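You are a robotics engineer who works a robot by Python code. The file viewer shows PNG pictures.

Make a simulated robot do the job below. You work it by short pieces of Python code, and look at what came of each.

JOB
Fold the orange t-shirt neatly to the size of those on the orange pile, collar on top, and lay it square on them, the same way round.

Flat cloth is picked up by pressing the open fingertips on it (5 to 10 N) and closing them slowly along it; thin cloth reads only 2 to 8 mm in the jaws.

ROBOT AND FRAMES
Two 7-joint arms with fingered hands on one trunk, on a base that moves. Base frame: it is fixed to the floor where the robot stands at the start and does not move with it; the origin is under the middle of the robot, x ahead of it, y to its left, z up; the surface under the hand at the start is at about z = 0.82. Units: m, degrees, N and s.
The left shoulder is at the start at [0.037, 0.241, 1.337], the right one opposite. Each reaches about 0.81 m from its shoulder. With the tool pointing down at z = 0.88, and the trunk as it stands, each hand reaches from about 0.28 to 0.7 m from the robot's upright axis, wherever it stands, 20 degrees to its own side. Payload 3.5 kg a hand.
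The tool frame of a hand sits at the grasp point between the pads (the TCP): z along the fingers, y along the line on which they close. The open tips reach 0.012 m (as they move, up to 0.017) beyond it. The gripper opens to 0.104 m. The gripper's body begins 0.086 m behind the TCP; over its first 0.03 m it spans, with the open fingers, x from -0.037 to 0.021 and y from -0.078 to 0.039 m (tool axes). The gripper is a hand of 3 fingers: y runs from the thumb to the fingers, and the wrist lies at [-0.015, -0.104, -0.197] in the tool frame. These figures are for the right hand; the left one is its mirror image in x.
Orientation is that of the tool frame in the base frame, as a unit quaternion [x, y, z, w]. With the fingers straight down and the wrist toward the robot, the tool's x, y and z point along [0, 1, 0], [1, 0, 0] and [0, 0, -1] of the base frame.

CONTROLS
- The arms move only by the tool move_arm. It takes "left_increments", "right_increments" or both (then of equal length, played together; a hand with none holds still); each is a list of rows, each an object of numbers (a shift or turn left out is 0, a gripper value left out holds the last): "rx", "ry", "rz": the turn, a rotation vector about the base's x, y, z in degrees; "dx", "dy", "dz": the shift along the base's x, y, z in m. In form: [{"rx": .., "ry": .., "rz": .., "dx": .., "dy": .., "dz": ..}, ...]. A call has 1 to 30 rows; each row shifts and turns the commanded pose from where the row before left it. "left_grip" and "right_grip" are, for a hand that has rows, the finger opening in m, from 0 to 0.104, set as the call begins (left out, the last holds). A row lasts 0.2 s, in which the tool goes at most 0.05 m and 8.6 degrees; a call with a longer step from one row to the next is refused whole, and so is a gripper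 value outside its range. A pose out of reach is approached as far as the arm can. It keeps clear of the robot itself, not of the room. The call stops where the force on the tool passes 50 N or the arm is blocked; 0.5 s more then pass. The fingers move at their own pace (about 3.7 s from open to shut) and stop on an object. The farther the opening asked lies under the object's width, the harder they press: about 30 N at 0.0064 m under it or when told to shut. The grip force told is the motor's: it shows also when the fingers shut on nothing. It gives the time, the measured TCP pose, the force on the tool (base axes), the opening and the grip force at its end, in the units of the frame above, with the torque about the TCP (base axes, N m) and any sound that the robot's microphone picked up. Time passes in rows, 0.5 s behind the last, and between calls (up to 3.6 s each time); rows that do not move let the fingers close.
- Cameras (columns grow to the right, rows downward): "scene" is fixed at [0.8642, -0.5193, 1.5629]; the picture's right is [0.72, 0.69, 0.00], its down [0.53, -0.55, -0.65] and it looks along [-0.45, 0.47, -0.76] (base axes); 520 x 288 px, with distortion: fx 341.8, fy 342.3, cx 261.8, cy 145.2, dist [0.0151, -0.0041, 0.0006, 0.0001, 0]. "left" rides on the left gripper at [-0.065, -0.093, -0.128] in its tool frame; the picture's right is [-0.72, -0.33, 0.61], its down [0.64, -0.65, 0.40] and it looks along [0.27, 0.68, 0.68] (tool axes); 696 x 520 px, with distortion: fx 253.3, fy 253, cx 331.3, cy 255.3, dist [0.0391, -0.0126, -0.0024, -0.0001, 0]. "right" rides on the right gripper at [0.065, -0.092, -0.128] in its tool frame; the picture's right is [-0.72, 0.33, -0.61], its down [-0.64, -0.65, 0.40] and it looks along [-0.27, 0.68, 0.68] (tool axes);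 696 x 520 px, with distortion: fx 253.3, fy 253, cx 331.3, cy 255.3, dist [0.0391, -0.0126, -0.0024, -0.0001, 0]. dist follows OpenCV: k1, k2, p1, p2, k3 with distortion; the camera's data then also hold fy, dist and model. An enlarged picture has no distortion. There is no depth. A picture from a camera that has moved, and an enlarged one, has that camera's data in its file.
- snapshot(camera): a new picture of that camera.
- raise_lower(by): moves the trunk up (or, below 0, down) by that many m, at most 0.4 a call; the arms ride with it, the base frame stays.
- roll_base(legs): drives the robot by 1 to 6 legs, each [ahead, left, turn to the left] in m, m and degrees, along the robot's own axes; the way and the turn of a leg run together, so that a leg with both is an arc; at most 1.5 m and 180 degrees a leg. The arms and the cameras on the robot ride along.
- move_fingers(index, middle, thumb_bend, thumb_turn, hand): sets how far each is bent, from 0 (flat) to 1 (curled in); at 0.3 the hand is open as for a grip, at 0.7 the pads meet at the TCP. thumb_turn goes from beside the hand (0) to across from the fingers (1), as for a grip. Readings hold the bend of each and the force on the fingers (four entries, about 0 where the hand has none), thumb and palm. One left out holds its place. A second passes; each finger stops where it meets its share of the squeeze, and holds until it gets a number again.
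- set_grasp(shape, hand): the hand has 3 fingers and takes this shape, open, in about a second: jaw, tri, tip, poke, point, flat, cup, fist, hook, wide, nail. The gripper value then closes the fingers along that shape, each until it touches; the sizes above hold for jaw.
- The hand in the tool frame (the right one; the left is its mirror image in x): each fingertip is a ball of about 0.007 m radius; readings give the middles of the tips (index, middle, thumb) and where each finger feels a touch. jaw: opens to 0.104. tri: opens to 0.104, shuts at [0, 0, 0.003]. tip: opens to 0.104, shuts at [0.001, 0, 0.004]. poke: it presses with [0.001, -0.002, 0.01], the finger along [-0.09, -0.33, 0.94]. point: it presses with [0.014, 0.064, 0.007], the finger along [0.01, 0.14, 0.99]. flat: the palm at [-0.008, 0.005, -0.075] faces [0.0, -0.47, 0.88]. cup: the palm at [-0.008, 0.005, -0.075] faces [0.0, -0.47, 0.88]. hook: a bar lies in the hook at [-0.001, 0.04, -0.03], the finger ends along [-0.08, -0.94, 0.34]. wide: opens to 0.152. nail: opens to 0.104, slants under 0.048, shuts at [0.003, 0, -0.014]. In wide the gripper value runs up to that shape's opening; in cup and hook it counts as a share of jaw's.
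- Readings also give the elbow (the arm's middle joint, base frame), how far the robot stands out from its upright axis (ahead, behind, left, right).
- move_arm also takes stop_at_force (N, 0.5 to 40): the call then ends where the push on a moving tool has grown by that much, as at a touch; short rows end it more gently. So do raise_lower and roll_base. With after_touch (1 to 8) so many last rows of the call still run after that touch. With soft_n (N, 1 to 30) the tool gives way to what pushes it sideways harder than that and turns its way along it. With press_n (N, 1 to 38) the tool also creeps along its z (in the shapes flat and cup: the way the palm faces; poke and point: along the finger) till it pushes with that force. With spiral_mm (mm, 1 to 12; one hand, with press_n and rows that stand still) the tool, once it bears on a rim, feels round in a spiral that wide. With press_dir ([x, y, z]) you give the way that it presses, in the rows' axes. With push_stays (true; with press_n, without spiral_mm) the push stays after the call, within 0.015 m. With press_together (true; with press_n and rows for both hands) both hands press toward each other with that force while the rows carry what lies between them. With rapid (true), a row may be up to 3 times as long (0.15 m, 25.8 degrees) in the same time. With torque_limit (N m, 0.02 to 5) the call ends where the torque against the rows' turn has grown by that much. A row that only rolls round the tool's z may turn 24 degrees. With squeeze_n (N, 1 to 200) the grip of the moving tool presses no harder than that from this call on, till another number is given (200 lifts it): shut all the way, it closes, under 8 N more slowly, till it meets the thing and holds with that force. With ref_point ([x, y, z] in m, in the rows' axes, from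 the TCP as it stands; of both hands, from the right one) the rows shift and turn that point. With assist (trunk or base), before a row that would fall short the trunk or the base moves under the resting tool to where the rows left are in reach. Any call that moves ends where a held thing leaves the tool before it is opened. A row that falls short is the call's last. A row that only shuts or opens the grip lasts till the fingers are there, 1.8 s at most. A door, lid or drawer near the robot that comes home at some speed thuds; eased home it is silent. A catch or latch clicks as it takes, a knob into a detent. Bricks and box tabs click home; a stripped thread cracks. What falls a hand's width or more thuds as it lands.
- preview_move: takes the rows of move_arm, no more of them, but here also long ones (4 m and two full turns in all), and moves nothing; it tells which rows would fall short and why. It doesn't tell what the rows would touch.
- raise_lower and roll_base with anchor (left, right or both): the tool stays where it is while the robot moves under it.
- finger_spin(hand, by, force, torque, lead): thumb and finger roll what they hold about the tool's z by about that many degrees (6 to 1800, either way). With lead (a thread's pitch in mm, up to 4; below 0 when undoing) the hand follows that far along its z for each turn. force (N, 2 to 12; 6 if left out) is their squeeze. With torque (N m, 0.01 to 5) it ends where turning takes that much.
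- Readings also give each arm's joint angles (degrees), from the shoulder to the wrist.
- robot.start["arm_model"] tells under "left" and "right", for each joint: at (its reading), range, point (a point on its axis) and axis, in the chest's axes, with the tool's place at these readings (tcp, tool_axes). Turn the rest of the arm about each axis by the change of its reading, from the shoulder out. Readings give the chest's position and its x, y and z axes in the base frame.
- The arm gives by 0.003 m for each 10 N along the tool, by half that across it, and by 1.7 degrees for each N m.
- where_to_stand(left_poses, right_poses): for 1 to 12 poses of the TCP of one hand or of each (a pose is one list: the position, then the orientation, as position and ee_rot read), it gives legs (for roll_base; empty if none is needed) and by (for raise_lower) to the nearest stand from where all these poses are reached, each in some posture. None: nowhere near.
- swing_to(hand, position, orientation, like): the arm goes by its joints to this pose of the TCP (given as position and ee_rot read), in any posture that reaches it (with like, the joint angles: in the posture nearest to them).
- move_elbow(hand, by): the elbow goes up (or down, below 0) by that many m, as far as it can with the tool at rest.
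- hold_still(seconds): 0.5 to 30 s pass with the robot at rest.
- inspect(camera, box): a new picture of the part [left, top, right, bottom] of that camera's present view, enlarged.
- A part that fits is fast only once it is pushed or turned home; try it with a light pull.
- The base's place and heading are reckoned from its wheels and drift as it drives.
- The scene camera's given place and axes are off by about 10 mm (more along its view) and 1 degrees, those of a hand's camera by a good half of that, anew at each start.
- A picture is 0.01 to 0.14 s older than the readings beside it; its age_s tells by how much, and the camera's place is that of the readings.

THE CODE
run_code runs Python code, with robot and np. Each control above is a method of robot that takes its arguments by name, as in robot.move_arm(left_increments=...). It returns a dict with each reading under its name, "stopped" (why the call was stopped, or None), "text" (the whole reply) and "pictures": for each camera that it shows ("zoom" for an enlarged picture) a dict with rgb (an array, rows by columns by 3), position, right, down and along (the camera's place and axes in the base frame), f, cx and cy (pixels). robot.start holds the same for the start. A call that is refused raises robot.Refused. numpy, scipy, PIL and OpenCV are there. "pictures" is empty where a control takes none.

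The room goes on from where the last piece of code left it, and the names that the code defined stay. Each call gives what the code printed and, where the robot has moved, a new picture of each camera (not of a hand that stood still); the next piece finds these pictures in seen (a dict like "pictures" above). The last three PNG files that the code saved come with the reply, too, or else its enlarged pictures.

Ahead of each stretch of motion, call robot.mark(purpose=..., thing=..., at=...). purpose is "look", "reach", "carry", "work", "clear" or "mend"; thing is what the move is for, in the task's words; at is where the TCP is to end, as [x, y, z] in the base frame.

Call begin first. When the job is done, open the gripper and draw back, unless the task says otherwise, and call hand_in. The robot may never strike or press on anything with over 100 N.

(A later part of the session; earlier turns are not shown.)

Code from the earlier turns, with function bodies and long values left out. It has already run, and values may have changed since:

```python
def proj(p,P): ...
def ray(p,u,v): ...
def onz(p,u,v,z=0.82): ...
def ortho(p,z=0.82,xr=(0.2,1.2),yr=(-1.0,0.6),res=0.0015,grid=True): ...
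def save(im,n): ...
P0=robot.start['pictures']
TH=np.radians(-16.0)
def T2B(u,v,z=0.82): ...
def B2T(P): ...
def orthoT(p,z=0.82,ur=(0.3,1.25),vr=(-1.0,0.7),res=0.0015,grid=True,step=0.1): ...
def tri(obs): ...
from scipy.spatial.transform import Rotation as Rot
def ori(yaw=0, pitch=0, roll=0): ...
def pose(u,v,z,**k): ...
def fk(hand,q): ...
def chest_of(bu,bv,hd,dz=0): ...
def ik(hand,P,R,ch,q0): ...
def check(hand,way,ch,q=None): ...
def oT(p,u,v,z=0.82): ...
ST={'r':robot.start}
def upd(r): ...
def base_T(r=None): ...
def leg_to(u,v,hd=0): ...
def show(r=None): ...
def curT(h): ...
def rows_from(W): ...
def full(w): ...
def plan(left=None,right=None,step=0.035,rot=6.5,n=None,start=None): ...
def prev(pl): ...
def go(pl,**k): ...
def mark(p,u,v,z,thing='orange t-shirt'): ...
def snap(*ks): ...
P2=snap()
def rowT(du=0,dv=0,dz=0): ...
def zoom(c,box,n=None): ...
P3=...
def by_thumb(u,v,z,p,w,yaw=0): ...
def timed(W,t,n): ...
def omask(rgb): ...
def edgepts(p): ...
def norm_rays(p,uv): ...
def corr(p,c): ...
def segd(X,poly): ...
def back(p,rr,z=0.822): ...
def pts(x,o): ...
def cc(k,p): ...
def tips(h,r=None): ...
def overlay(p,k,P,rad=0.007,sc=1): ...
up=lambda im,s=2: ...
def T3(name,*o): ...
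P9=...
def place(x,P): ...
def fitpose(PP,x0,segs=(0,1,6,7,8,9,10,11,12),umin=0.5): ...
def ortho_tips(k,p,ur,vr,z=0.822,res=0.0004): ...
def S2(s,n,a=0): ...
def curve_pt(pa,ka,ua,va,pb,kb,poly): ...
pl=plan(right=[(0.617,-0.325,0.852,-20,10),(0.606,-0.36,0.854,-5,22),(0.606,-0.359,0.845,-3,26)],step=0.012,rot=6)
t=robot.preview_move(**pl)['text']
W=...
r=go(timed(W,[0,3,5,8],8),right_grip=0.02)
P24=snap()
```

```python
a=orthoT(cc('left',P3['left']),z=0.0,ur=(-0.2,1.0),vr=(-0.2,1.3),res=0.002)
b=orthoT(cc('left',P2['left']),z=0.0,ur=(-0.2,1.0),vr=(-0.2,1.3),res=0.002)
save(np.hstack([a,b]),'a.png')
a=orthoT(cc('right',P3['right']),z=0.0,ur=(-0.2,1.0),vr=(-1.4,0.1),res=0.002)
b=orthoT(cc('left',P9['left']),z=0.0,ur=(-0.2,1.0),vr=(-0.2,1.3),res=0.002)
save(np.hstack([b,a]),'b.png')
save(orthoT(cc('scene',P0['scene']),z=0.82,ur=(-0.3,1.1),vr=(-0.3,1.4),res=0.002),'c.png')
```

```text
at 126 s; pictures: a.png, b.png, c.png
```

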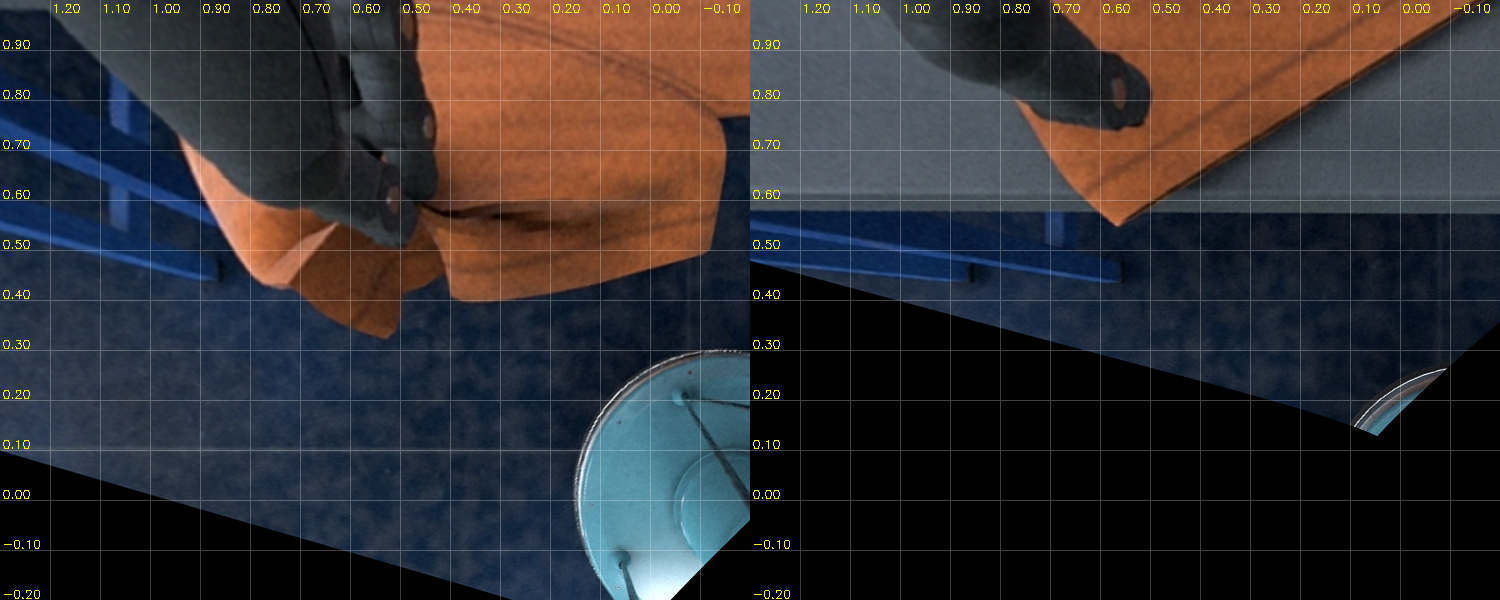

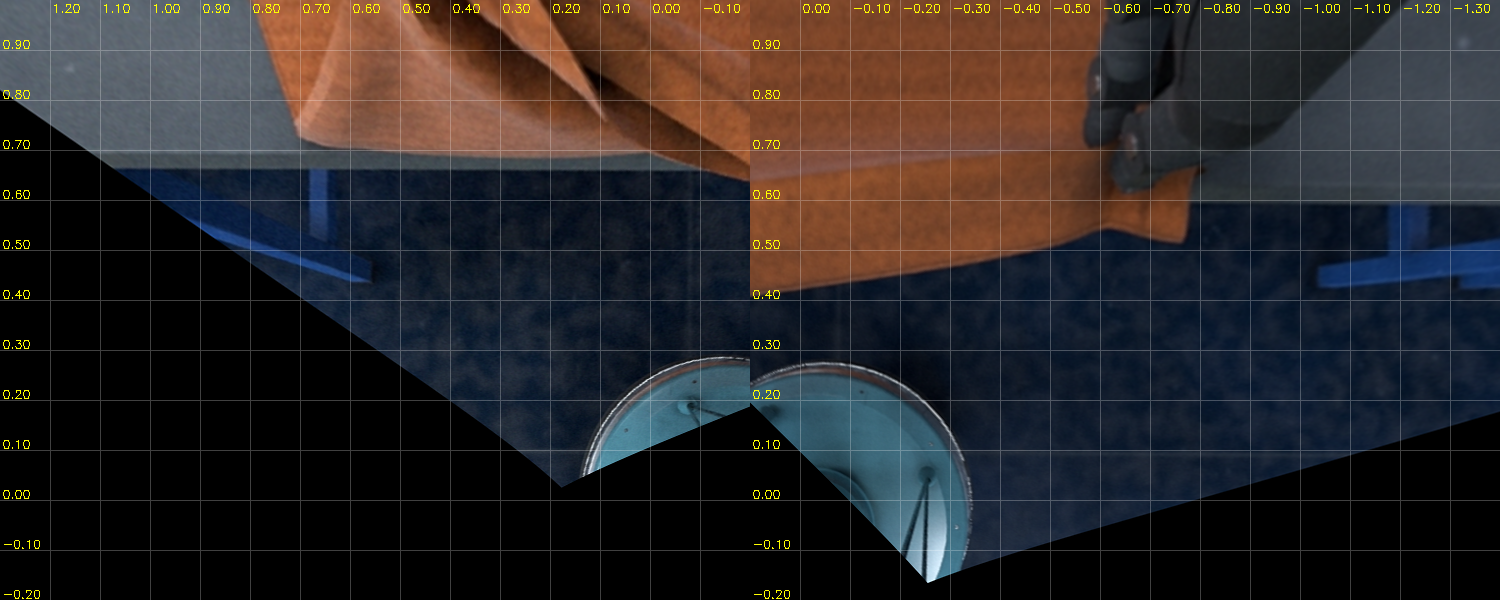

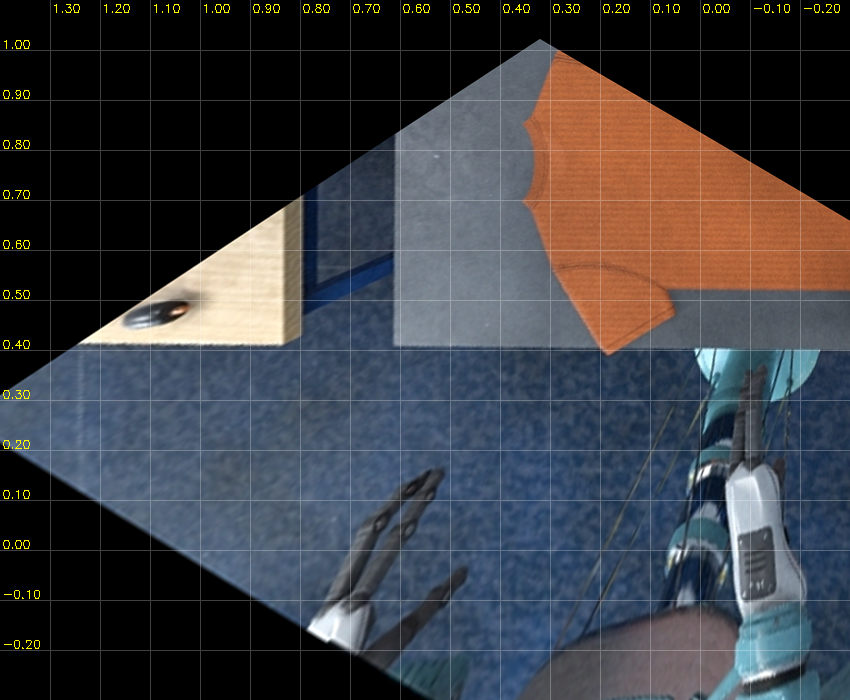

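```python
def chest_of(bu,bv,hd,dz=-0.13):
    tilt=np.interp(dz,[-0.13,0,0.3],[0.126,0.0463,0.0])
    Rz=Rot.from_rotvec([0,0,TH+np.radians(hd)])
    return T2B(bu,bv,1.338+dz)+Rz.apply([0.43*tilt,0,0]),(Rz*Rot.from_rotvec([0,tilt,0])).as_matrix()
def seq(name,steps,q=None):
    q=q or {h:np.array(ST['r'][h+'_joint angles'],float) for h in ('left','right')}
    print('--',name)
    for base,l,r_ in steps:
        ch=chest_of(*base); s=str(base)
        for h,w in (('left',l),('right',r_)):
            w=full(w); q[h],e,er,el=ik(h,T2B(*w[:3]),ori(*w[3:6]),ch,q[h])
            s+=' | %s %s e%.0f/%.0f el%s'%(h[0],np.round(q[h]).astype(int).tolist(),e*1000,er,np.round(el,2).tolist())
        print(s)
    return q
Y=-93.5
def pair(v,z,p,yl=Y,yr=Y):
    du=(v+0.34)*0.055
    return (0.667+du,v-0.007,z,yl,p),(0.455+du,v+0.007,z,yr,p)
for hd,v0,v1 in [(-45,0.05,0.45),(-35,0.0,0.42),(-55,0.08,0.5)]:
    b0=(0.16,v0,hd); b1=(0.16,v1,hd); d=v1-v0
    q0={'left':np.array([50,30,-40,70,40,-60,0.]),'right':np.array([20,40,-30,90,0,-70,90.])}
    seq(str((hd,v0,v1)),[(b0,*pair(-0.338,0.834,0)),(b0,*pair(-0.28,0.97,10)),(b0,*pair(-0.2,1.03,15)),(b1,*pair(-0.2+d,1.03,15)),(b1,*pair(0.27,0.93,25)),(b1,*pair(0.29,0.86,35))],q0)
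```

```text
-- (-45, 0.05, 0.45)
(0.16, 0.05, -45) | l [60, 12, -48, 56, 57, -58, -24] e0/0 el[0.59, 0.02, 1.04] | r [77, 9, -99, 92, 43, -105, 134] e0/0 el[0.23, -0.39, 1.1]
(0.16, 0.05, -45) | l [60, 32, -44, 90, 65, -65, -10] e0/0 el[0.64, 0.11, 1.06] | r [115, -9, -116, 101, 82, -102, 154] e0/0 el[0.29, -0.32, 1.28]
(0.16, 0.05, -45) | l [57, 50, -38, 108, 76, -63, -6] e0/0 el[0.66, 0.2, 1.09] | r [126, -23, -110, 95, 96, -107, 156] e0/0 el[0.31, -0.24, 1.33]
(0.16, 0.45, -45) | l [59, 51, -40, 103, 79, -61, -11] e0/0 el[0.66, 0.6, 1.1] | r [118, -23, -107, 88, 88, -114, 152] e0/0 el[0.32, 0.15, 1.29]
(0.16, 0.45, -45) | l [24, 59, -23, 107, 93, -40, -37] e0/0 el[0.61, 0.7, 1.05] | r [97, -23, -109, 93, 69, -115, 160] e38/16 el[0.33, 0.14, 1.19]
(0.16, 0.45, -45) | l [7, 40, -3, 96, 103, -46, -69] e0/0 el[0.54, 0.69, 0.97] | r [80, -23, -115, 86, 50, -115, 156] e54/25 el[0.32, 0.15, 1.12]
-- (-35, 0.0, 0.42)
(0.16, 0.0, -35) | l [62, 6, -53, 53, 60, -57, -28] e0/0 el[0.57, 0.01, 1.05] | r [81, 14, -107, 104, 53, -108, 153] e0/0 el[0.29, -0.44, 1.12]
(0.16, 0.0, -35) | l [64, 26, -49, 88, 68, -64, -14] e0/0 el[0.62, 0.11, 1.07] | r [120, -8, -119, 108, 93, -100, 167] e0/0 el[0.35, -0.34, 1.3]
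(0.16, 0.0, -35) | l [62, 43, -44, 105, 80, -63, -12] e0/0 el[0.64, 0.2, 1.09] | r [130, -23, -112, 98, 107, -106, 166] e0/0 el[0.35, -0.26, 1.34]
(0.16, 0.42, -35) | l [65, 43, -46, 99, 83, -62, -17] e0/0 el[0.64, 0.61, 1.1] | r [125, -23, -110, 92, 102, -110, 163] e0/0 el[0.36, 0.16, 1.32]
(0.16, 0.42, -35) | l [38, 50, -34, 100, 93, -46, -41] e0/0 el[0.59, 0.68, 1.04] | r [101, -23, -112, 92, 82, -115, 170] e32/13 el[0.38, 0.14, 1.21]
(0.16, 0.42, -35) | l [20, 37, -16, 89, 103, -50, -71] e0/0 el[0.53, 0.67, 0.97] | r [86, -23, -118, 86, 67, -115, 168] e52/23 el[0.38, 0.15, 1.14]
-- (-55, 0.08, 0.5)
(0.16, 0.08, -55) | l [56, 23, -42, 64, 55, -59, -18] e0/0 el[0.61, 0.03, 1.03] | r [68, -1, -87, 78, 27, -104, 114] e0/0 el[0.18, -0.32, 1.06]
(0.16, 0.08, -55) | l [54, 42, -37, 96, 64, -64, -5] e0/0 el[0.66, 0.11, 1.06] | r [108, -13, -111, 90, 71, -104, 140] e0/0 el[0.25, -0.3, 1.25]
(0.16, 0.08, -55) | l [47, 61, -29, 113, 76, -59, -2] e0/0 el[0.68, 0.21, 1.1] | r [113, -23, -102, 90, 77, -115, 145] e4/2 el[0.27, -0.25, 1.27]
(0.16, 0.5, -55) | l [49, 62, -30, 108, 80, -59, -7] e0/0 el[0.68, 0.63, 1.1] | r [110, -23, -100, 86, 72, -115, 141] e9/3 el[0.27, 0.17, 1.26]
(0.16, 0.5, -55) | l [8, 62, -7, 110, 89, -36, -31] e0/0 el[0.63, 0.7, 1.06] | r [91, -23, -107, 91, 52, -115, 146] e37/16 el[0.27, 0.17, 1.17]
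(0.16, 0.5, -55) | l [-2, 39, 8, 99, 100, -44, -66] e0/0 el[0.55, 0.7, 0.97] | r [24, -23, -86, 75, -56, -115, 96] e38/13 el[0.17, 0.32, 0.95]
at 126 s; pictures: none, as the robot has not moved
```

```python
def pair(v,z,p,yl=-93.5,yr=86.5,pr=None):
    du=(v+0.34)*0.055
    return (0.667+du,v-0.007,z,yl,p),(0.455+du,v+0.007,z,yr,-p if pr is None else pr)
for bu,hd,v0,v1 in [(0.14,-10,-0.2,0.25),(0.15,-15,-0.18,0.30),(0.13,-20,-0.15,0.33)]:
    b0=(bu,v0,hd); b1=(bu,v1,hd); d=v1-v0
    seq(str((bu,hd,v0,v1)),[(b0,*pair(-0.338,0.834,0)),(b0,*pair(-0.31,0.95,5)),(b0,*pair(-0.24,1.02,10)),(b1,*pair(-0.24+d,1.02,10)),(b1,*pair(0.27,0.93,25)),(b1,*pair(0.29,0.86,35))])
```

```text
-- (0.14, -10, -0.2, 0.25)
(0.14, -0.2, -10) | l [56, -2, -44, 57, 58, -71, -50] e0/0 el[0.49, -0.05, 1.02] | r [60, 45, -83, 120, 75, -52, -29] e0/0 el[0.32, -0.67, 1.07]
(0.14, -0.2, -10) | l [67, 12, -52, 76, 76, -73, -36] e0/0 el[0.53, 0.02, 1.07] | r [77, 39, -79, 128, 82, -66, -10] e0/0 el[0.38, -0.65, 1.12]
(0.14, -0.2, -10) | l [72, 27, -52, 87, 91, -73, -35] e0/0 el[0.53, 0.09, 1.1] | r [94, 21, -82, 121, 89, -71, 4] e0/0 el[0.45, -0.58, 1.19]
(0.14, 0.25, -10) | l [76, 26, -56, 79, 96, -72, -41] e0/0 el[0.54, 0.54, 1.12] | r [96, 20, -83, 116, 92, -69, -1] e0/0 el[0.45, -0.13, 1.2]
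(0.14, 0.25, -10) | l [54, 32, -41, 76, 105, -68, -66] e0/0 el[0.49, 0.58, 1.04] | r [92, -2, -95, 97, 83, -74, 3] e0/0 el[0.47, -0.01, 1.17]
(0.14, 0.25, -10) | l [45, 25, -30, 59, 109, -74, -88] e0/0 el[0.46, 0.56, 1.0] | r [80, -14, -97, 80, 74, -82, -1] e0/0 el[0.46, 0.05, 1.12]
-- (0.15, -15, -0.18, 0.3)
(0.15, -0.18, -15) | l [53, 2, -42, 65, 55, -72, -44] e0/0 el[0.5, -0.03, 1.01] | r [59, 43, -81, 117, 78, -55, -35] e0/0 el[0.3, -0.66, 1.06]
(0.15, -0.18, -15) | l [63, 16, -49, 83, 73, -74, -30] e0/0 el[0.55, 0.03, 1.06] | r [77, 36, -79, 126, 84, -68, -15] e0/0 el[0.36, -0.65, 1.12]
(0.15, -0.18, -15) | l [68, 32, -49, 94, 88, -73, -29] e0/0 el[0.56, 0.11, 1.09] | r [94, 19, -81, 120, 91, -71, 0] e0/0 el[0.43, -0.58, 1.19]
(0.15, 0.3, -15) | l [73, 32, -54, 87, 93, -71, -34] e0/0 el[0.56, 0.58, 1.11] | r [96, 18, -83, 114, 94, -70, -5] e0/0 el[0.43, -0.09, 1.2]
(0.15, 0.3, -15) | l [50, 35, -40, 84, 101, -62, -59] e0/0 el[0.51, 0.61, 1.03] | r [92, 2, -95, 102, 84, -74, -1] e0/0 el[0.46, -0.01, 1.18]
(0.15, 0.3, -15) | l [38, 28, -27, 70, 106, -67, -82] e0/0 el[0.47, 0.59, 0.98] | r [82, -10, -99, 87, 75, -81, -2] e0/0 el[0.45, 0.05, 1.12]
-- (0.13, -20, -0.15, 0.33)
(0.13, -0.15, -20) | l [-66, 147, 44, 104, -74, 4, 162] e128/12 el[0.58, 0.1, 1.26] | r [58, 37, -75, 108, 84, -62, -47] e0/0 el[0.25, -0.62, 1.05]
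(0.13, -0.15, -20) | l [-66, 147, 54, 97, -52, 17, 143] e45/7 el[0.57, 0.1, 1.27] | r [77, 33, -76, 117, 89, -71, -27] e0/0 el[0.31, -0.62, 1.12]
(0.13, -0.15, -20) | l [-59, 144, 53, 92, -29, 31, 123] e0/0 el[0.56, 0.12, 1.29] | r [93, 17, -81, 113, 95, -73, -12] e0/0 el[0.37, -0.56, 1.19]
(0.13, 0.33, -20) | l [-61, 146, 53, 84, -24, 35, 118] e0/0 el[0.57, 0.58, 1.29] | r [95, 16, -83, 106, 97, -71, -17] e0/0 el[0.38, -0.07, 1.2]
(0.13, 0.33, -20) | l [-66, 147, 31, 84, 41, 37, 50] e3/1 el[0.58, 0.59, 1.26] | r [92, 0, -95, 96, 86, -74, -11] e0/0 el[0.41, 0.0, 1.17]
(0.13, 0.33, -20) | l [-66, 147, 19, 91, 66, 42, 22] e43/9 el[0.57, 0.59, 1.25] | r [81, -11, -98, 82, 76, -81, -12] e0/0 el[0.41, 0.06, 1.12]
at 126 s; pictures: none, as the robot has not moved
```

```python
mark('reach',0.667,-0.345,0.835)
L=[(0.62,0.10,0.93,-45,5),(0.68,-0.186,0.895,-86.5,0)]
R=[(0.53,-0.31,0.91,28,5),(0.468,-0.198,0.895,93.5,0)]
pl=plan(left=L,right=R,step=0.036,rot=7); t=robot.preview_move(**pl)['text']; print(len(pl['left_increments']),t.split('\n')[0])
if 'every row' in t:
    r=go(pl,left_grip=0.032,right_grip=0.032); print(B2T(np.array(r['left_elbow'])),B2T(np.array(r['right_elbow'])))
```

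```text
16 every row is in reach
t 131.1 stopped None base [ 0.1418 -0.0861 -8.    ]
left [ 0.68   -0.1866  0.8955] yaw/roll/pitch [-86.7  -0.1   0.1] F [-0.1 -0.   0. ] w 0.0324 gf 0.1 ff [0.1, 0.0, 0.0, 0.1, 0.0, 0.1] q [ 64.   8. -52.  68.  68. -72. -36.]
right [ 0.4683 -0.1975  0.8955] yaw/roll/pitch [93.4  0.   0.3] F [-0.  -0.3 -0.1] w 0.032 gf 0.0 ff [0.0, 0.1, 0.0, 0.0, 0.1, 0.0] q [  88.   43. -103.  121.   93.  -43.  -31.]
[0.50248504 0.12327928 1.053     ] [ 0.38142535 -0.55017788  1.162     ]
at 131 s; pictures: scene, right, left
```

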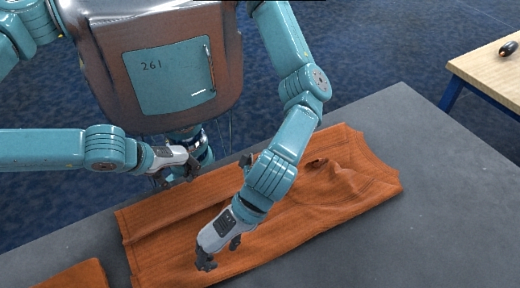

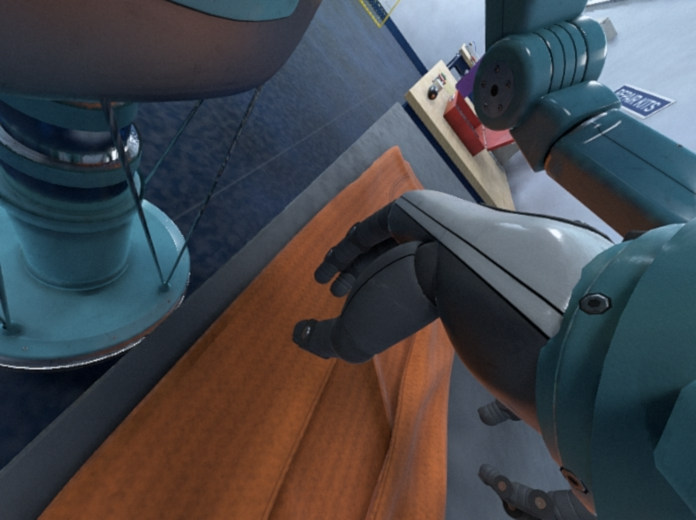

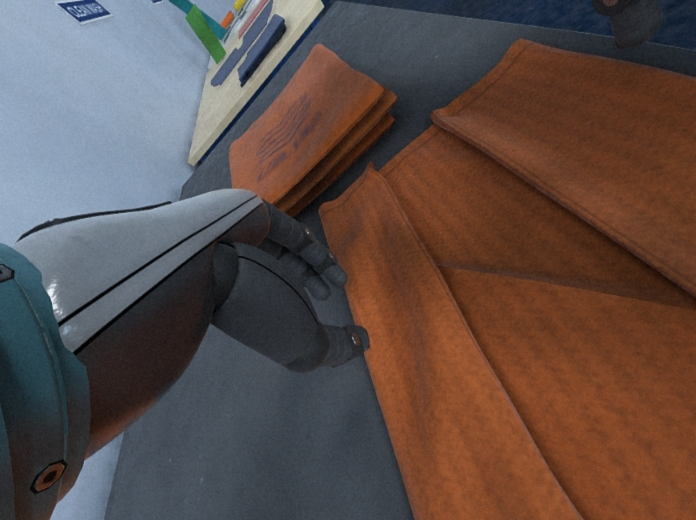

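```python
P25=snap()
lg=leg_to(0.145,-0.175,-15); print(lg)
r=upd(robot.roll_base(legs=[lg])); show()
P26=snap()
save(ortho_tips('left',P26['left'],(0.38,0.76),(-0.45,-0.15),z=0.828,res=0.0006),'a.png')
save(ortho_tips('right',P26['right'],(0.38,0.76),(-0.45,-0.15),z=0.828,res=0.0006),'b.png')
save(ortho_tips('scene',P26['scene'],(0.38,0.76),(-0.45,0.4),z=0.828,res=0.0008),'c.png')
```

```text
[0.020826845289563262, -0.08649853186025991, -7.0]
t 132.5 stopped None base [  0.1448  -0.1759 -15.1   ]
left [ 0.6662 -0.3422  0.8951] yaw/roll/pitch [-93.6  -0.1  -0.1] F [ 0.1  0.5 -0.5] w 0.0327 gf 0.0 ff [0.0, 0.0, 0.0, 0.0, 0.0, 0.0] q [ 64.   8. -52.  68.  67. -72. -36.]
right [ 0.455  -0.3275  0.8953] yaw/roll/pitch [86.3 -0.   0.5] F [-0.  -0.3  0. ] w 0.032 gf 0.1 ff [0.0, 0.0, 0.0, 0.0, 0.1, 0.0] q [  88.   44. -103.  121.   93.  -43.  -31.]
at 132 s; pictures: scene, right, left, a.png, b.png, c.png
```

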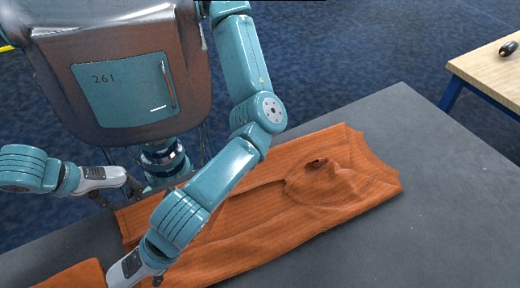

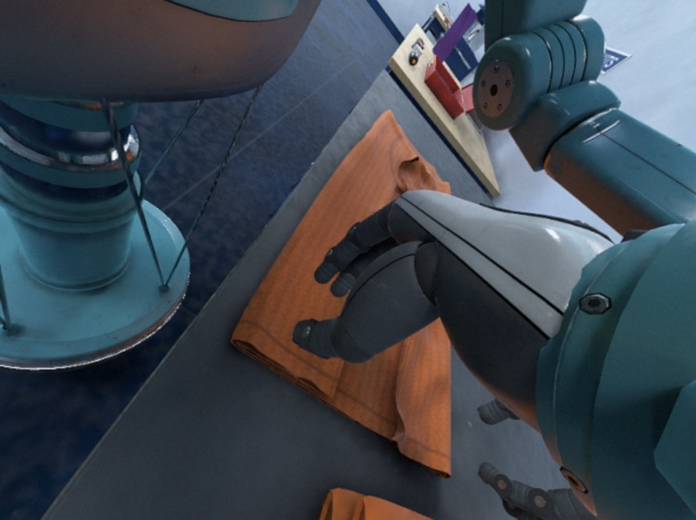

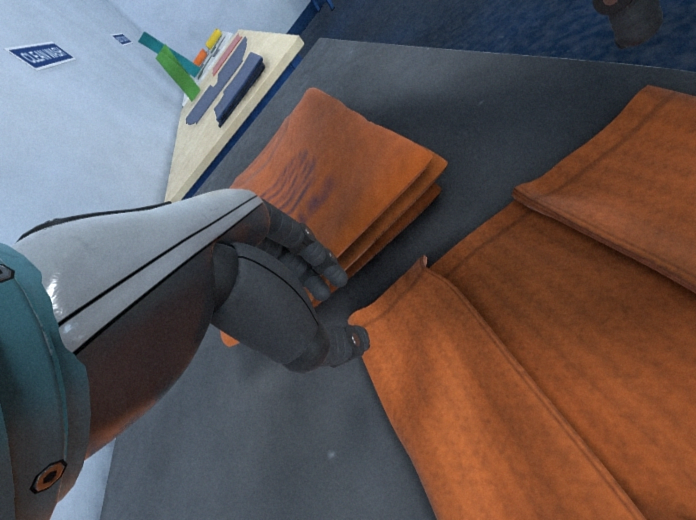

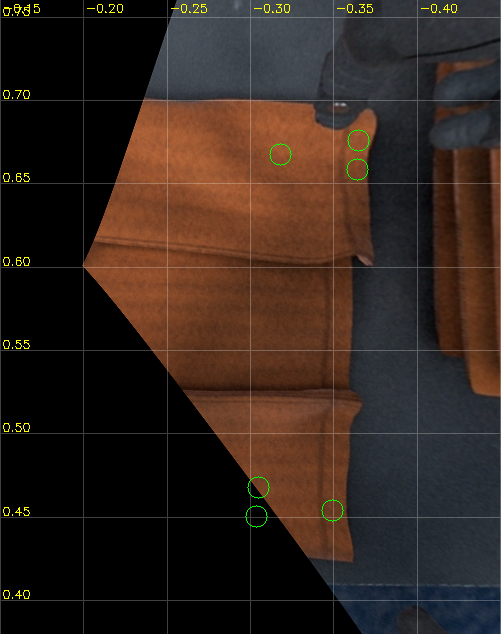

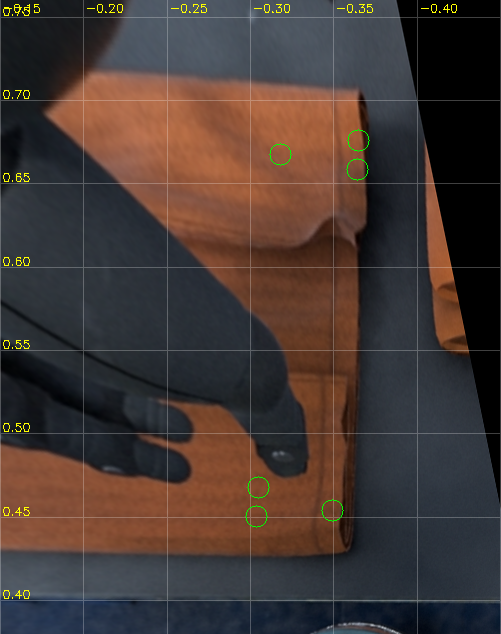

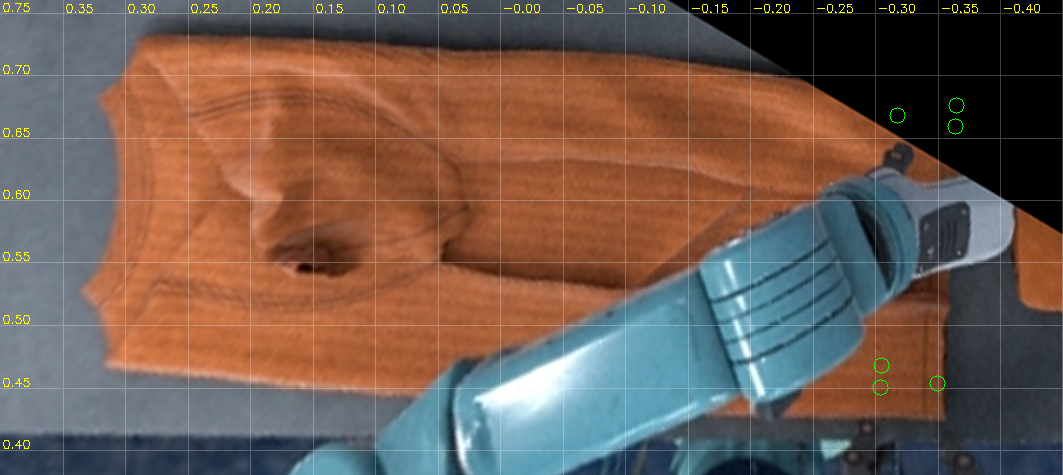

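```python
r=go(plan(left=[(0.670,-0.335,0.852,-93,1.5)],right=[(0.453,-0.326,0.852,87,1.5)],step=0.02),left_grip=0.036,right_grip=0.036)
Z0=[rowT(0,0,-0.007),rowT(0,0,-0.003)]+[rowT()]*4
r=go(dict(left_increments=Z0,right_increments=Z0),press_n=7)
print(np.round(B2T(tips('left')),4),np.round(B2T(tips('right')),4))
zoom('left',[260,200,480,400],'a.png'); zoom('right',[210,220,420,400],'b.png');
```

```text
t 133.7 stopped None base [  0.1448  -0.1764 -15.2   ]
left [ 0.6699 -0.3349  0.8519] yaw/roll/pitch [-93.3   0.1   1.3] F [-0.3 -0.2  0. ] w 0.0363 gf 0.0 ff [0.0, 0.1, 0.0, 0.0, 0.0, 0.1] q [ 60.   8. -52.  65.  67. -67. -41.]
right [ 0.4531 -0.3257  0.8518] yaw/roll/pitch [87.2  0.4  1.5] F [-0.5 -0.   0.1] w 0.0366 gf 0.1 ff [0.1, 0.0, 0.0, 0.1, 0.0, 0.0] q [  82.   42. -105.  117.   91.  -40.  -36.]
t 135.4 stopped None base [  0.1448  -0.1764 -15.2   ]
left [ 0.67   -0.3354  0.8356] yaw/roll/pitch [-93.1   0.2   1.6] F [-0.6  0.9  8.4] w 0.0352 gf 0.0 ff [0.1, 0.0, 0.0, 0.0, 0.1, 0.0] q [ 58.   7. -52.  62.  67. -65. -43.]
right [ 0.453  -0.3251  0.8362] yaw/roll/pitch [87.1  0.1  1.1] F [ 0.4 -1.3  8.5] w 0.0354 gf 0.1 ff [0.0, 0.1, 0.0, 0.1, 0.0, 0.0] q [  80.   41. -105.  115.   89.  -39.  -37.]
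[[ 0.6629 -0.3602  0.8322]
 [ 0.6782 -0.3609  0.8323]
 [ 0.6712 -0.3094  0.8318]] [[ 0.4481 -0.2996  0.8326]
 [ 0.4644 -0.3003  0.8319]
 [ 0.452  -0.3515  0.8325]]
at 135 s; pictures: scene, right, left, a.png, b.png
```

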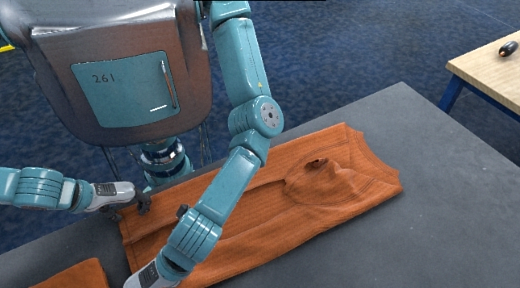

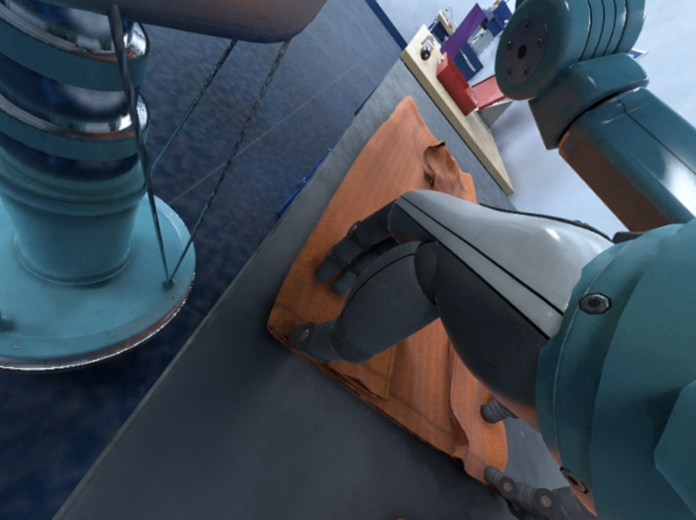

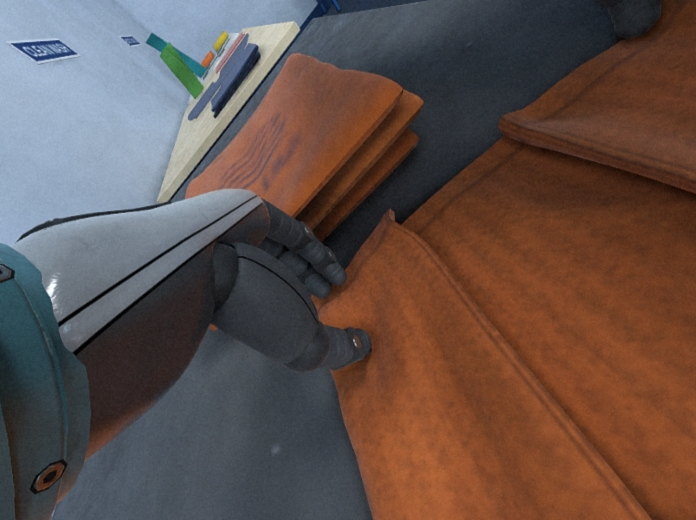

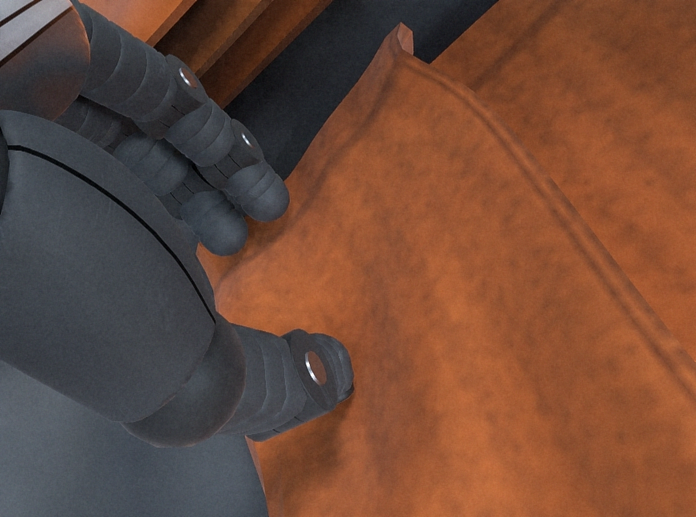

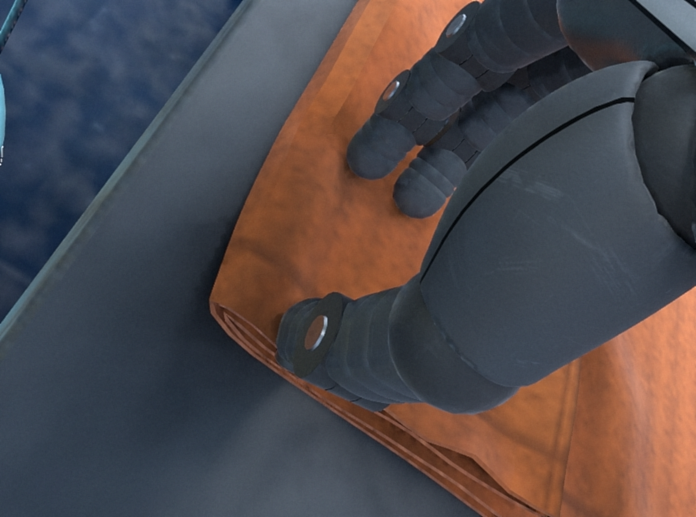

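```python
C_=[rowT(0,0.0018,0)]*6+[rowT()]*3
r=go(dict(left_increments=C_,right_increments=C_),press_n=7,left_grip=0.0,right_grip=0.0,squeeze_n=18)
print(r['left_fingertips'],r['right_fingertips'])
zoom('right',[210,220,420,400],'a.png')
mark('work',0.70,0.28,0.87)
l,r_=curT('left'),curT('right')
r=go(plan(left=[(l[0],l[1]+0.008,0.875,-93,3)],right=[(r_[0],r_[1]+0.008,0.875,87,0)],step=0.015))
zoom('left',[260,160,520,400],'b.png'); zoom('right',[210,220,540,520],'c.png');
```

```text
t 137.7 stopped None base [  0.1448  -0.1763 -15.2   ]
left [ 0.6692 -0.3258  0.836 ] yaw/roll/pitch [-93.1   0.1   1.8] F [-0.7 -0.7  5.9] w 0.0 gf 17.8 ff [0.0, 0.0, 0.0, 0.1, 0.0, 0.0] q [ 58.   9. -52.  64.  68. -65. -43.]
right [ 0.4526 -0.3146  0.8369] yaw/roll/pitch [87.2  0.1  1.4] F [ 0.9 -0.4  7.2] w 0.0 gf 17.5 ff [0.1, 0.1, 0.0, 0.0, 0.0, 0.0] q [  80.   40. -105.  115.   88.  -38.  -34.]
[[-0.0055, 0.0043, 0.0044], [0.0116, 0.005, 0.0053], [0.0014, -0.0096, 0.0046]] [[0.0066, 0.0022, 0.0041], [-0.0107, 0.004, 0.0051], [-0.0005, -0.0123, 0.0045]]
t 139.5 stopped None base [  0.1448  -0.1763 -15.2   ]
left [ 0.6702 -0.3163  0.8708] yaw/roll/pitch [-93.1  -0.1   2.8] F [-0.1  0.1 -0.6] w 0.0 gf 18.1 ff [0.0, 0.0, 0.0, 0.1, 0.0, 0.0] q [ 59.  12. -50.  71.  69. -69. -40.]
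right [ 0.4524 -0.3068  0.8722] yaw/roll/pitch [86.7  0.2  0.1] F [-0.3 -0.4 -0.6] w 0.0 gf 17.6 ff [0.0, 0.1, 0.1, 0.1, 0.1, 0.0] q [  84.   39. -103.  119.   87.  -42.  -27.]
at 140 s; pictures: scene, right, left, a.png, b.png, c.png
```

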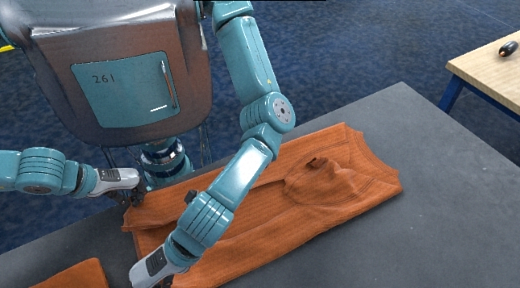

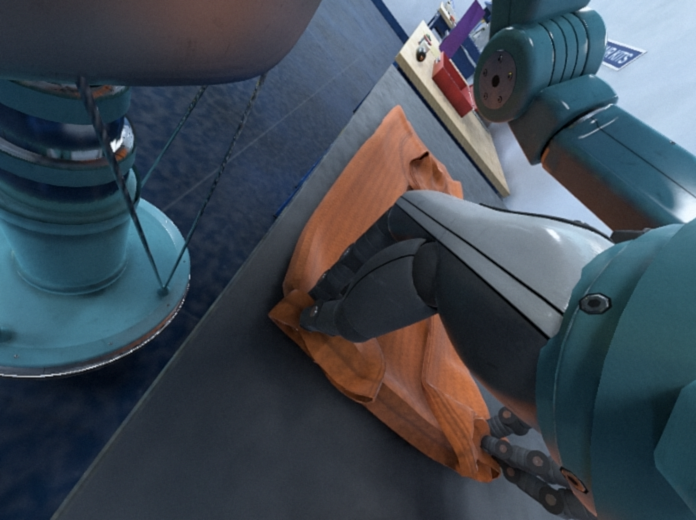

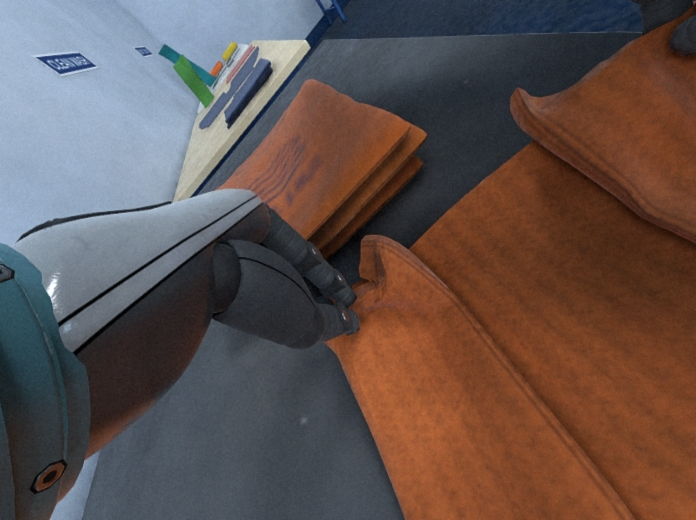

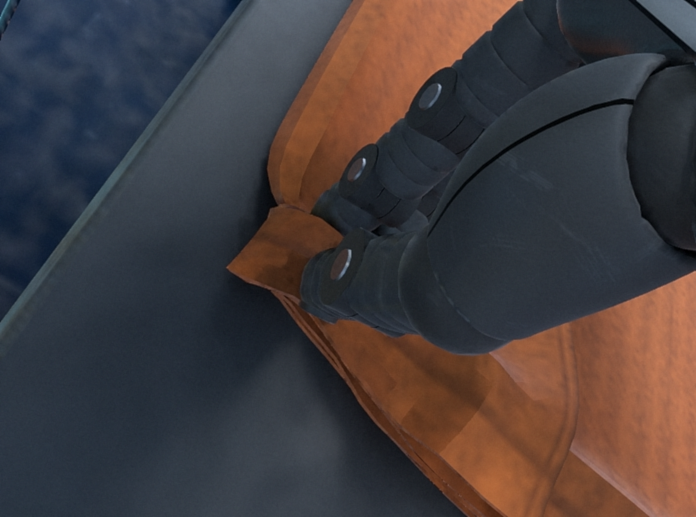

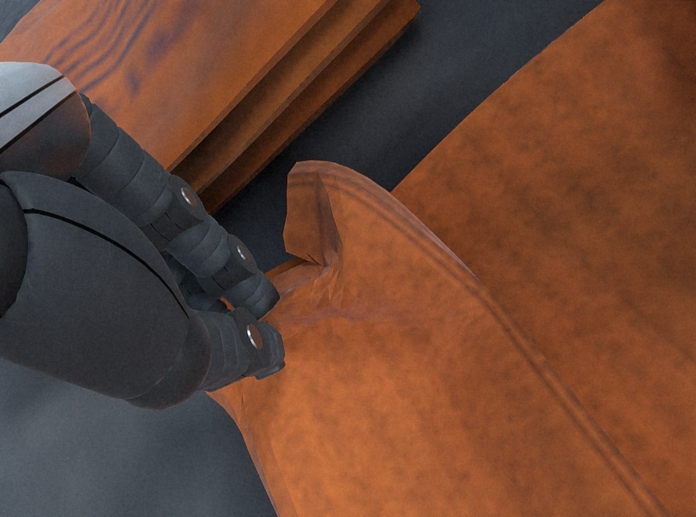

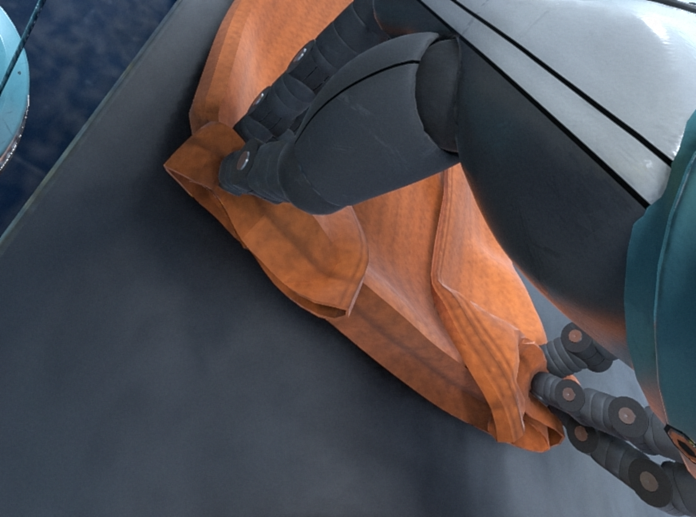

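```python
def hp(v,z,p,du=0.0):
    d=(v+0.312)*0.06
    return (0.671+d+du,v-0.006,z,-93,p),(0.451+d-du,v+0.006,z,87,-p)
ws=[hp(-0.29,0.925,7,0.001),hp(-0.232,1.0,15,0.002)]
pl=plan(left=[w[0] for w in ws],right=[w[1] for w in ws],step=0.028); t=robot.preview_move(**pl)['text']; print(t.split('\n')[0])
if 'every row' in t:
    r=go(pl)
    if r['stopped'] is None:
        b=base_T(); lg=leg_to(b[0]+0.023,b[1]+0.385,b[2]); print(lg)
        r=upd(robot.roll_base(legs=[lg])); show()
        P27=snap()
        save(orthoT(cc('scene',P27['scene']),z=0.83,ur=(0.35,0.85),vr=(-0.45,0.4),res=0.0008,step=0.05),'a.png')
        zoom('scene',[200,90,440,270],'b.png')
```

```text
every row is in reach
t 141.7 stopped None base [  0.1448  -0.1764 -15.2   ]
left [ 0.6777 -0.2377  1.0004] yaw/roll/pitch [-92.5   0.2  14.9] F [-0.5 -0.9 -1.5] w 0.0 gf 17.7 ff [0.1, 0.1, 0.1, 0.0, 0.1, 0.1] q [ 58.  27. -36.  91.  83. -76. -36.]
right [ 0.4543 -0.2257  0.9997] yaw/roll/pitch [ 87.1  -0.1 -14.9] F [-0.6 -0.2 -0.6] w 0.0 gf 18.3 ff [0.0, 0.0, 0.0, 0.1, 0.0, 0.1] q [104.  15. -94. 117.  95. -63.  -0.]
[-0.07878555532624318, 0.37756335037728184, 0.0]
t 144.3 stopped None base [  0.1706   0.2187 -15.1   ]
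left [0.6994 0.1542 1.    ] yaw/roll/pitch [-93.    0.1  15. ] F [-0.2 -0.7 -1.7] w 0.0 gf 18.1 ff [0.0, 0.1, 0.0, 0.0, 0.1, 0.0] q [ 58.  27. -36.  91.  83. -76. -36.]
right [0.4763 0.1675 0.9995] yaw/roll/pitch [ 86.6  -0.3 -15. ] F [-0.5 -0.1 -0.6] w 0.0 gf 17.8 ff [0.0, 0.0, 0.0, 0.0, 0.0, 0.1] q [104.  15. -94. 117.  95. -63.  -0.]
at 147 s; pictures: scene, right, left, a.png, b.png
```

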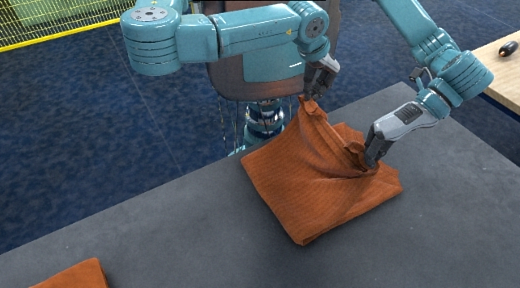

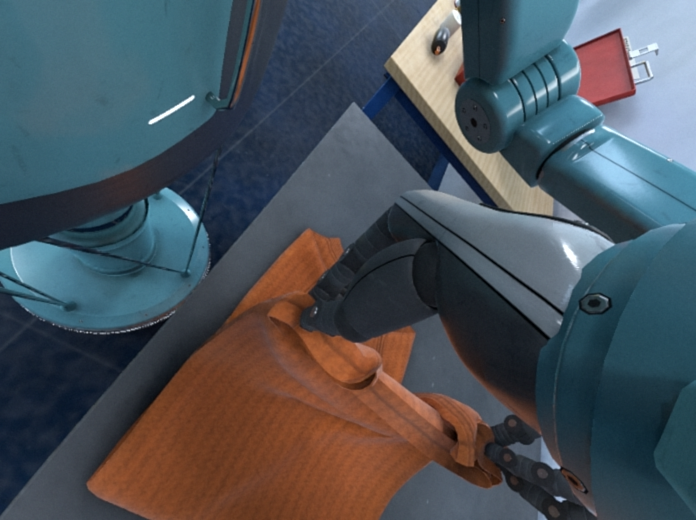

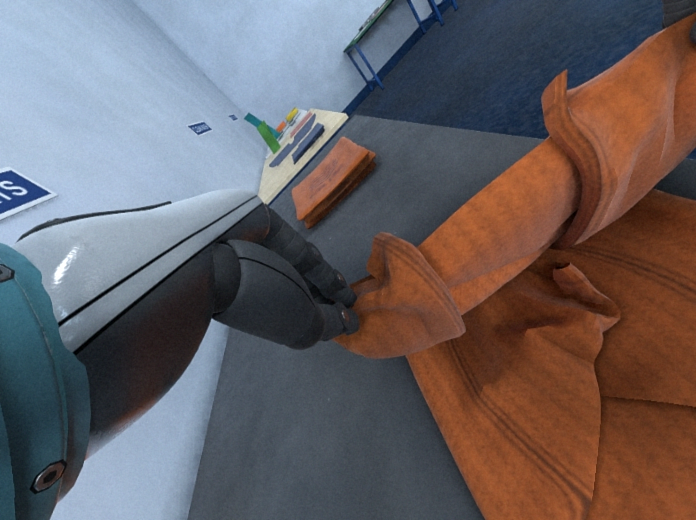

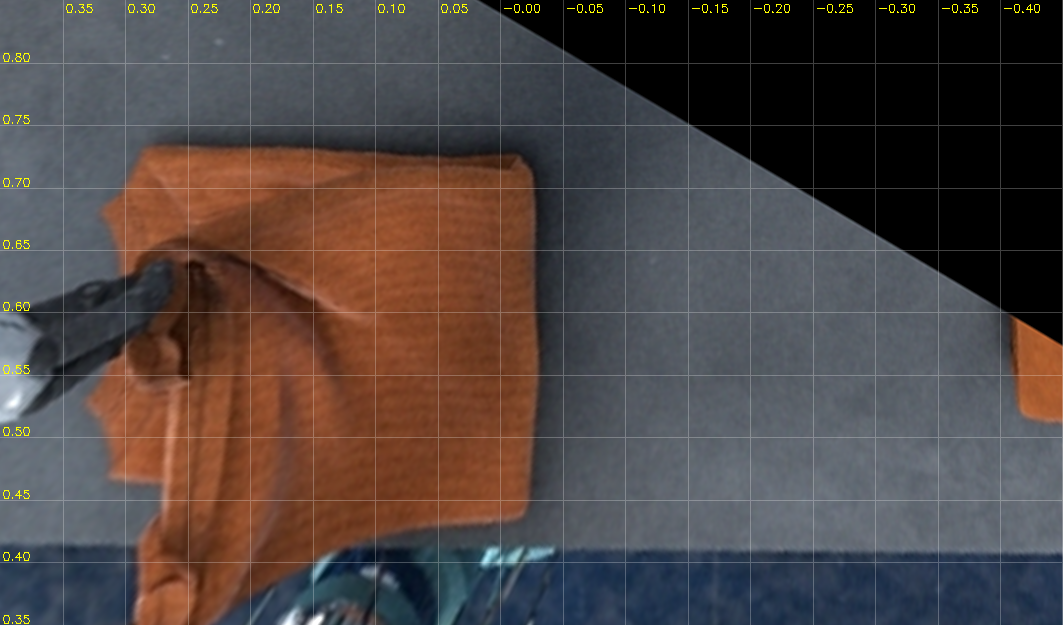

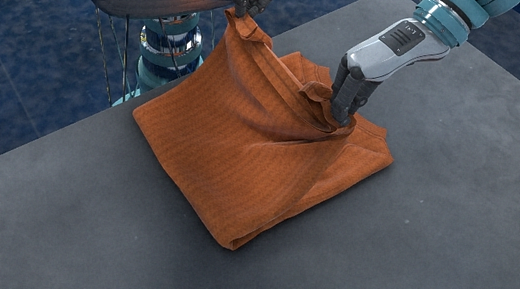

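```python
zoom('right',[240,260,540,520],'a.png'); z_=zoom('scene',[285,85,395,185]); save(up(z_['rgb']),'b.png')
def hp2(v,z,pl_,pr_,du=0.0):
    d=(v-0.161)*0.06
    return (0.7+d+du,v-0.0065,z,-93,pl_),(0.4765+d-du,v+0.0065,z,87,pr_)
ws=[hp2(0.20,0.955,24,-27,0.001),hp2(0.222,0.905,34,-38,0.002),hp2(0.227,0.875,40,-45,0.003)]
pl=plan(left=[w[0] for w in ws],right=[w[1] for w in ws],step=0.022,rot=5); t=robot.preview_move(**pl)['text']; print(t.split('\n')[0])
```

```text
every row is in reach
at 148 s; pictures: scene, a.png, b.png
```

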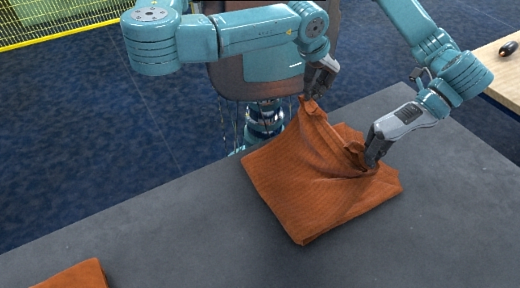

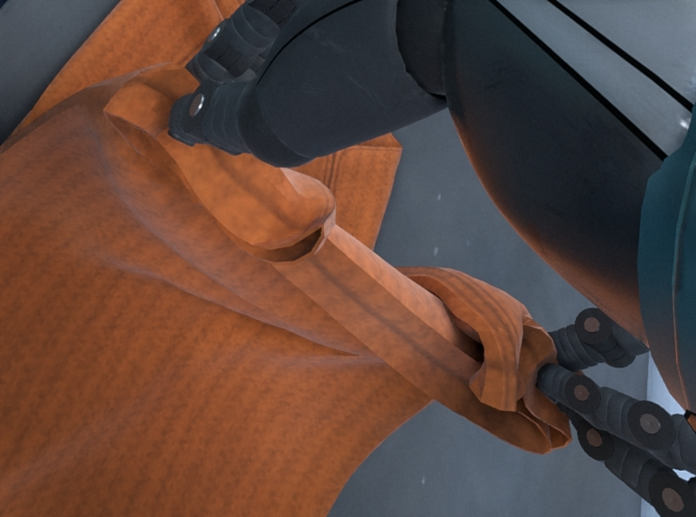

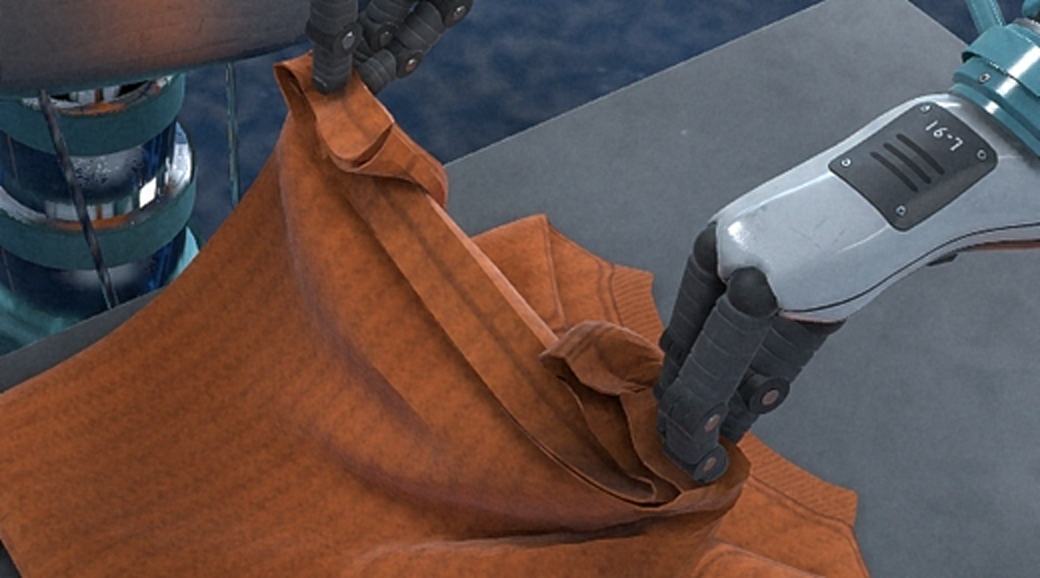

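```python
ws=[hp2(0.20,0.955,24,-27,0.005),hp2(0.221,0.905,34,-38,0.008),hp2(0.226,0.877,40,-45,0.009)]
pl=plan(left=[w[0] for w in ws],right=[w[1] for w in ws],step=0.022,rot=5); t=robot.preview_move(**pl)['text']; print(t.split('\n')[0])
if 'every row' in t:
    r=go(pl)
    P28=snap()
    save(orthoT(cc('scene',P28['scene']),z=0.832,ur=(0.35,0.85),vr=(-0.15,0.4),res=0.0006,step=0.05),'a.png')
    z_=zoom('scene',[230,105,420,255]); save(up(z_['rgb']),'b.png')
```

```text
every row is in reach
t 150.2 stopped None base [  0.1709   0.219  -15.1   ]
left [0.7129 0.2188 0.8772] yaw/roll/pitch [-92.6  -0.   39.7] F [-1.6 -2.  -2.4] w 0.0 gf 18.4 ff [0.0, 0.2, 0.0, 0.1, 0.0, 0.0] q [ 35.  27. -19.  72. 107. -71. -83.]
right [0.4714 0.2316 0.877 ] yaw/roll/pitch [ 87.2  -0.1 -45.1] F [-1.3 -1.5 -0.6] w 0.0 gf 18.3 ff [0.0, 0.0, 0.0, 0.0, 0.0, 0.1] q [  85.  -20. -102.   83.   80.  -89.    2.]
at 150 s; pictures: scene, right, left, a.png, b.png
```

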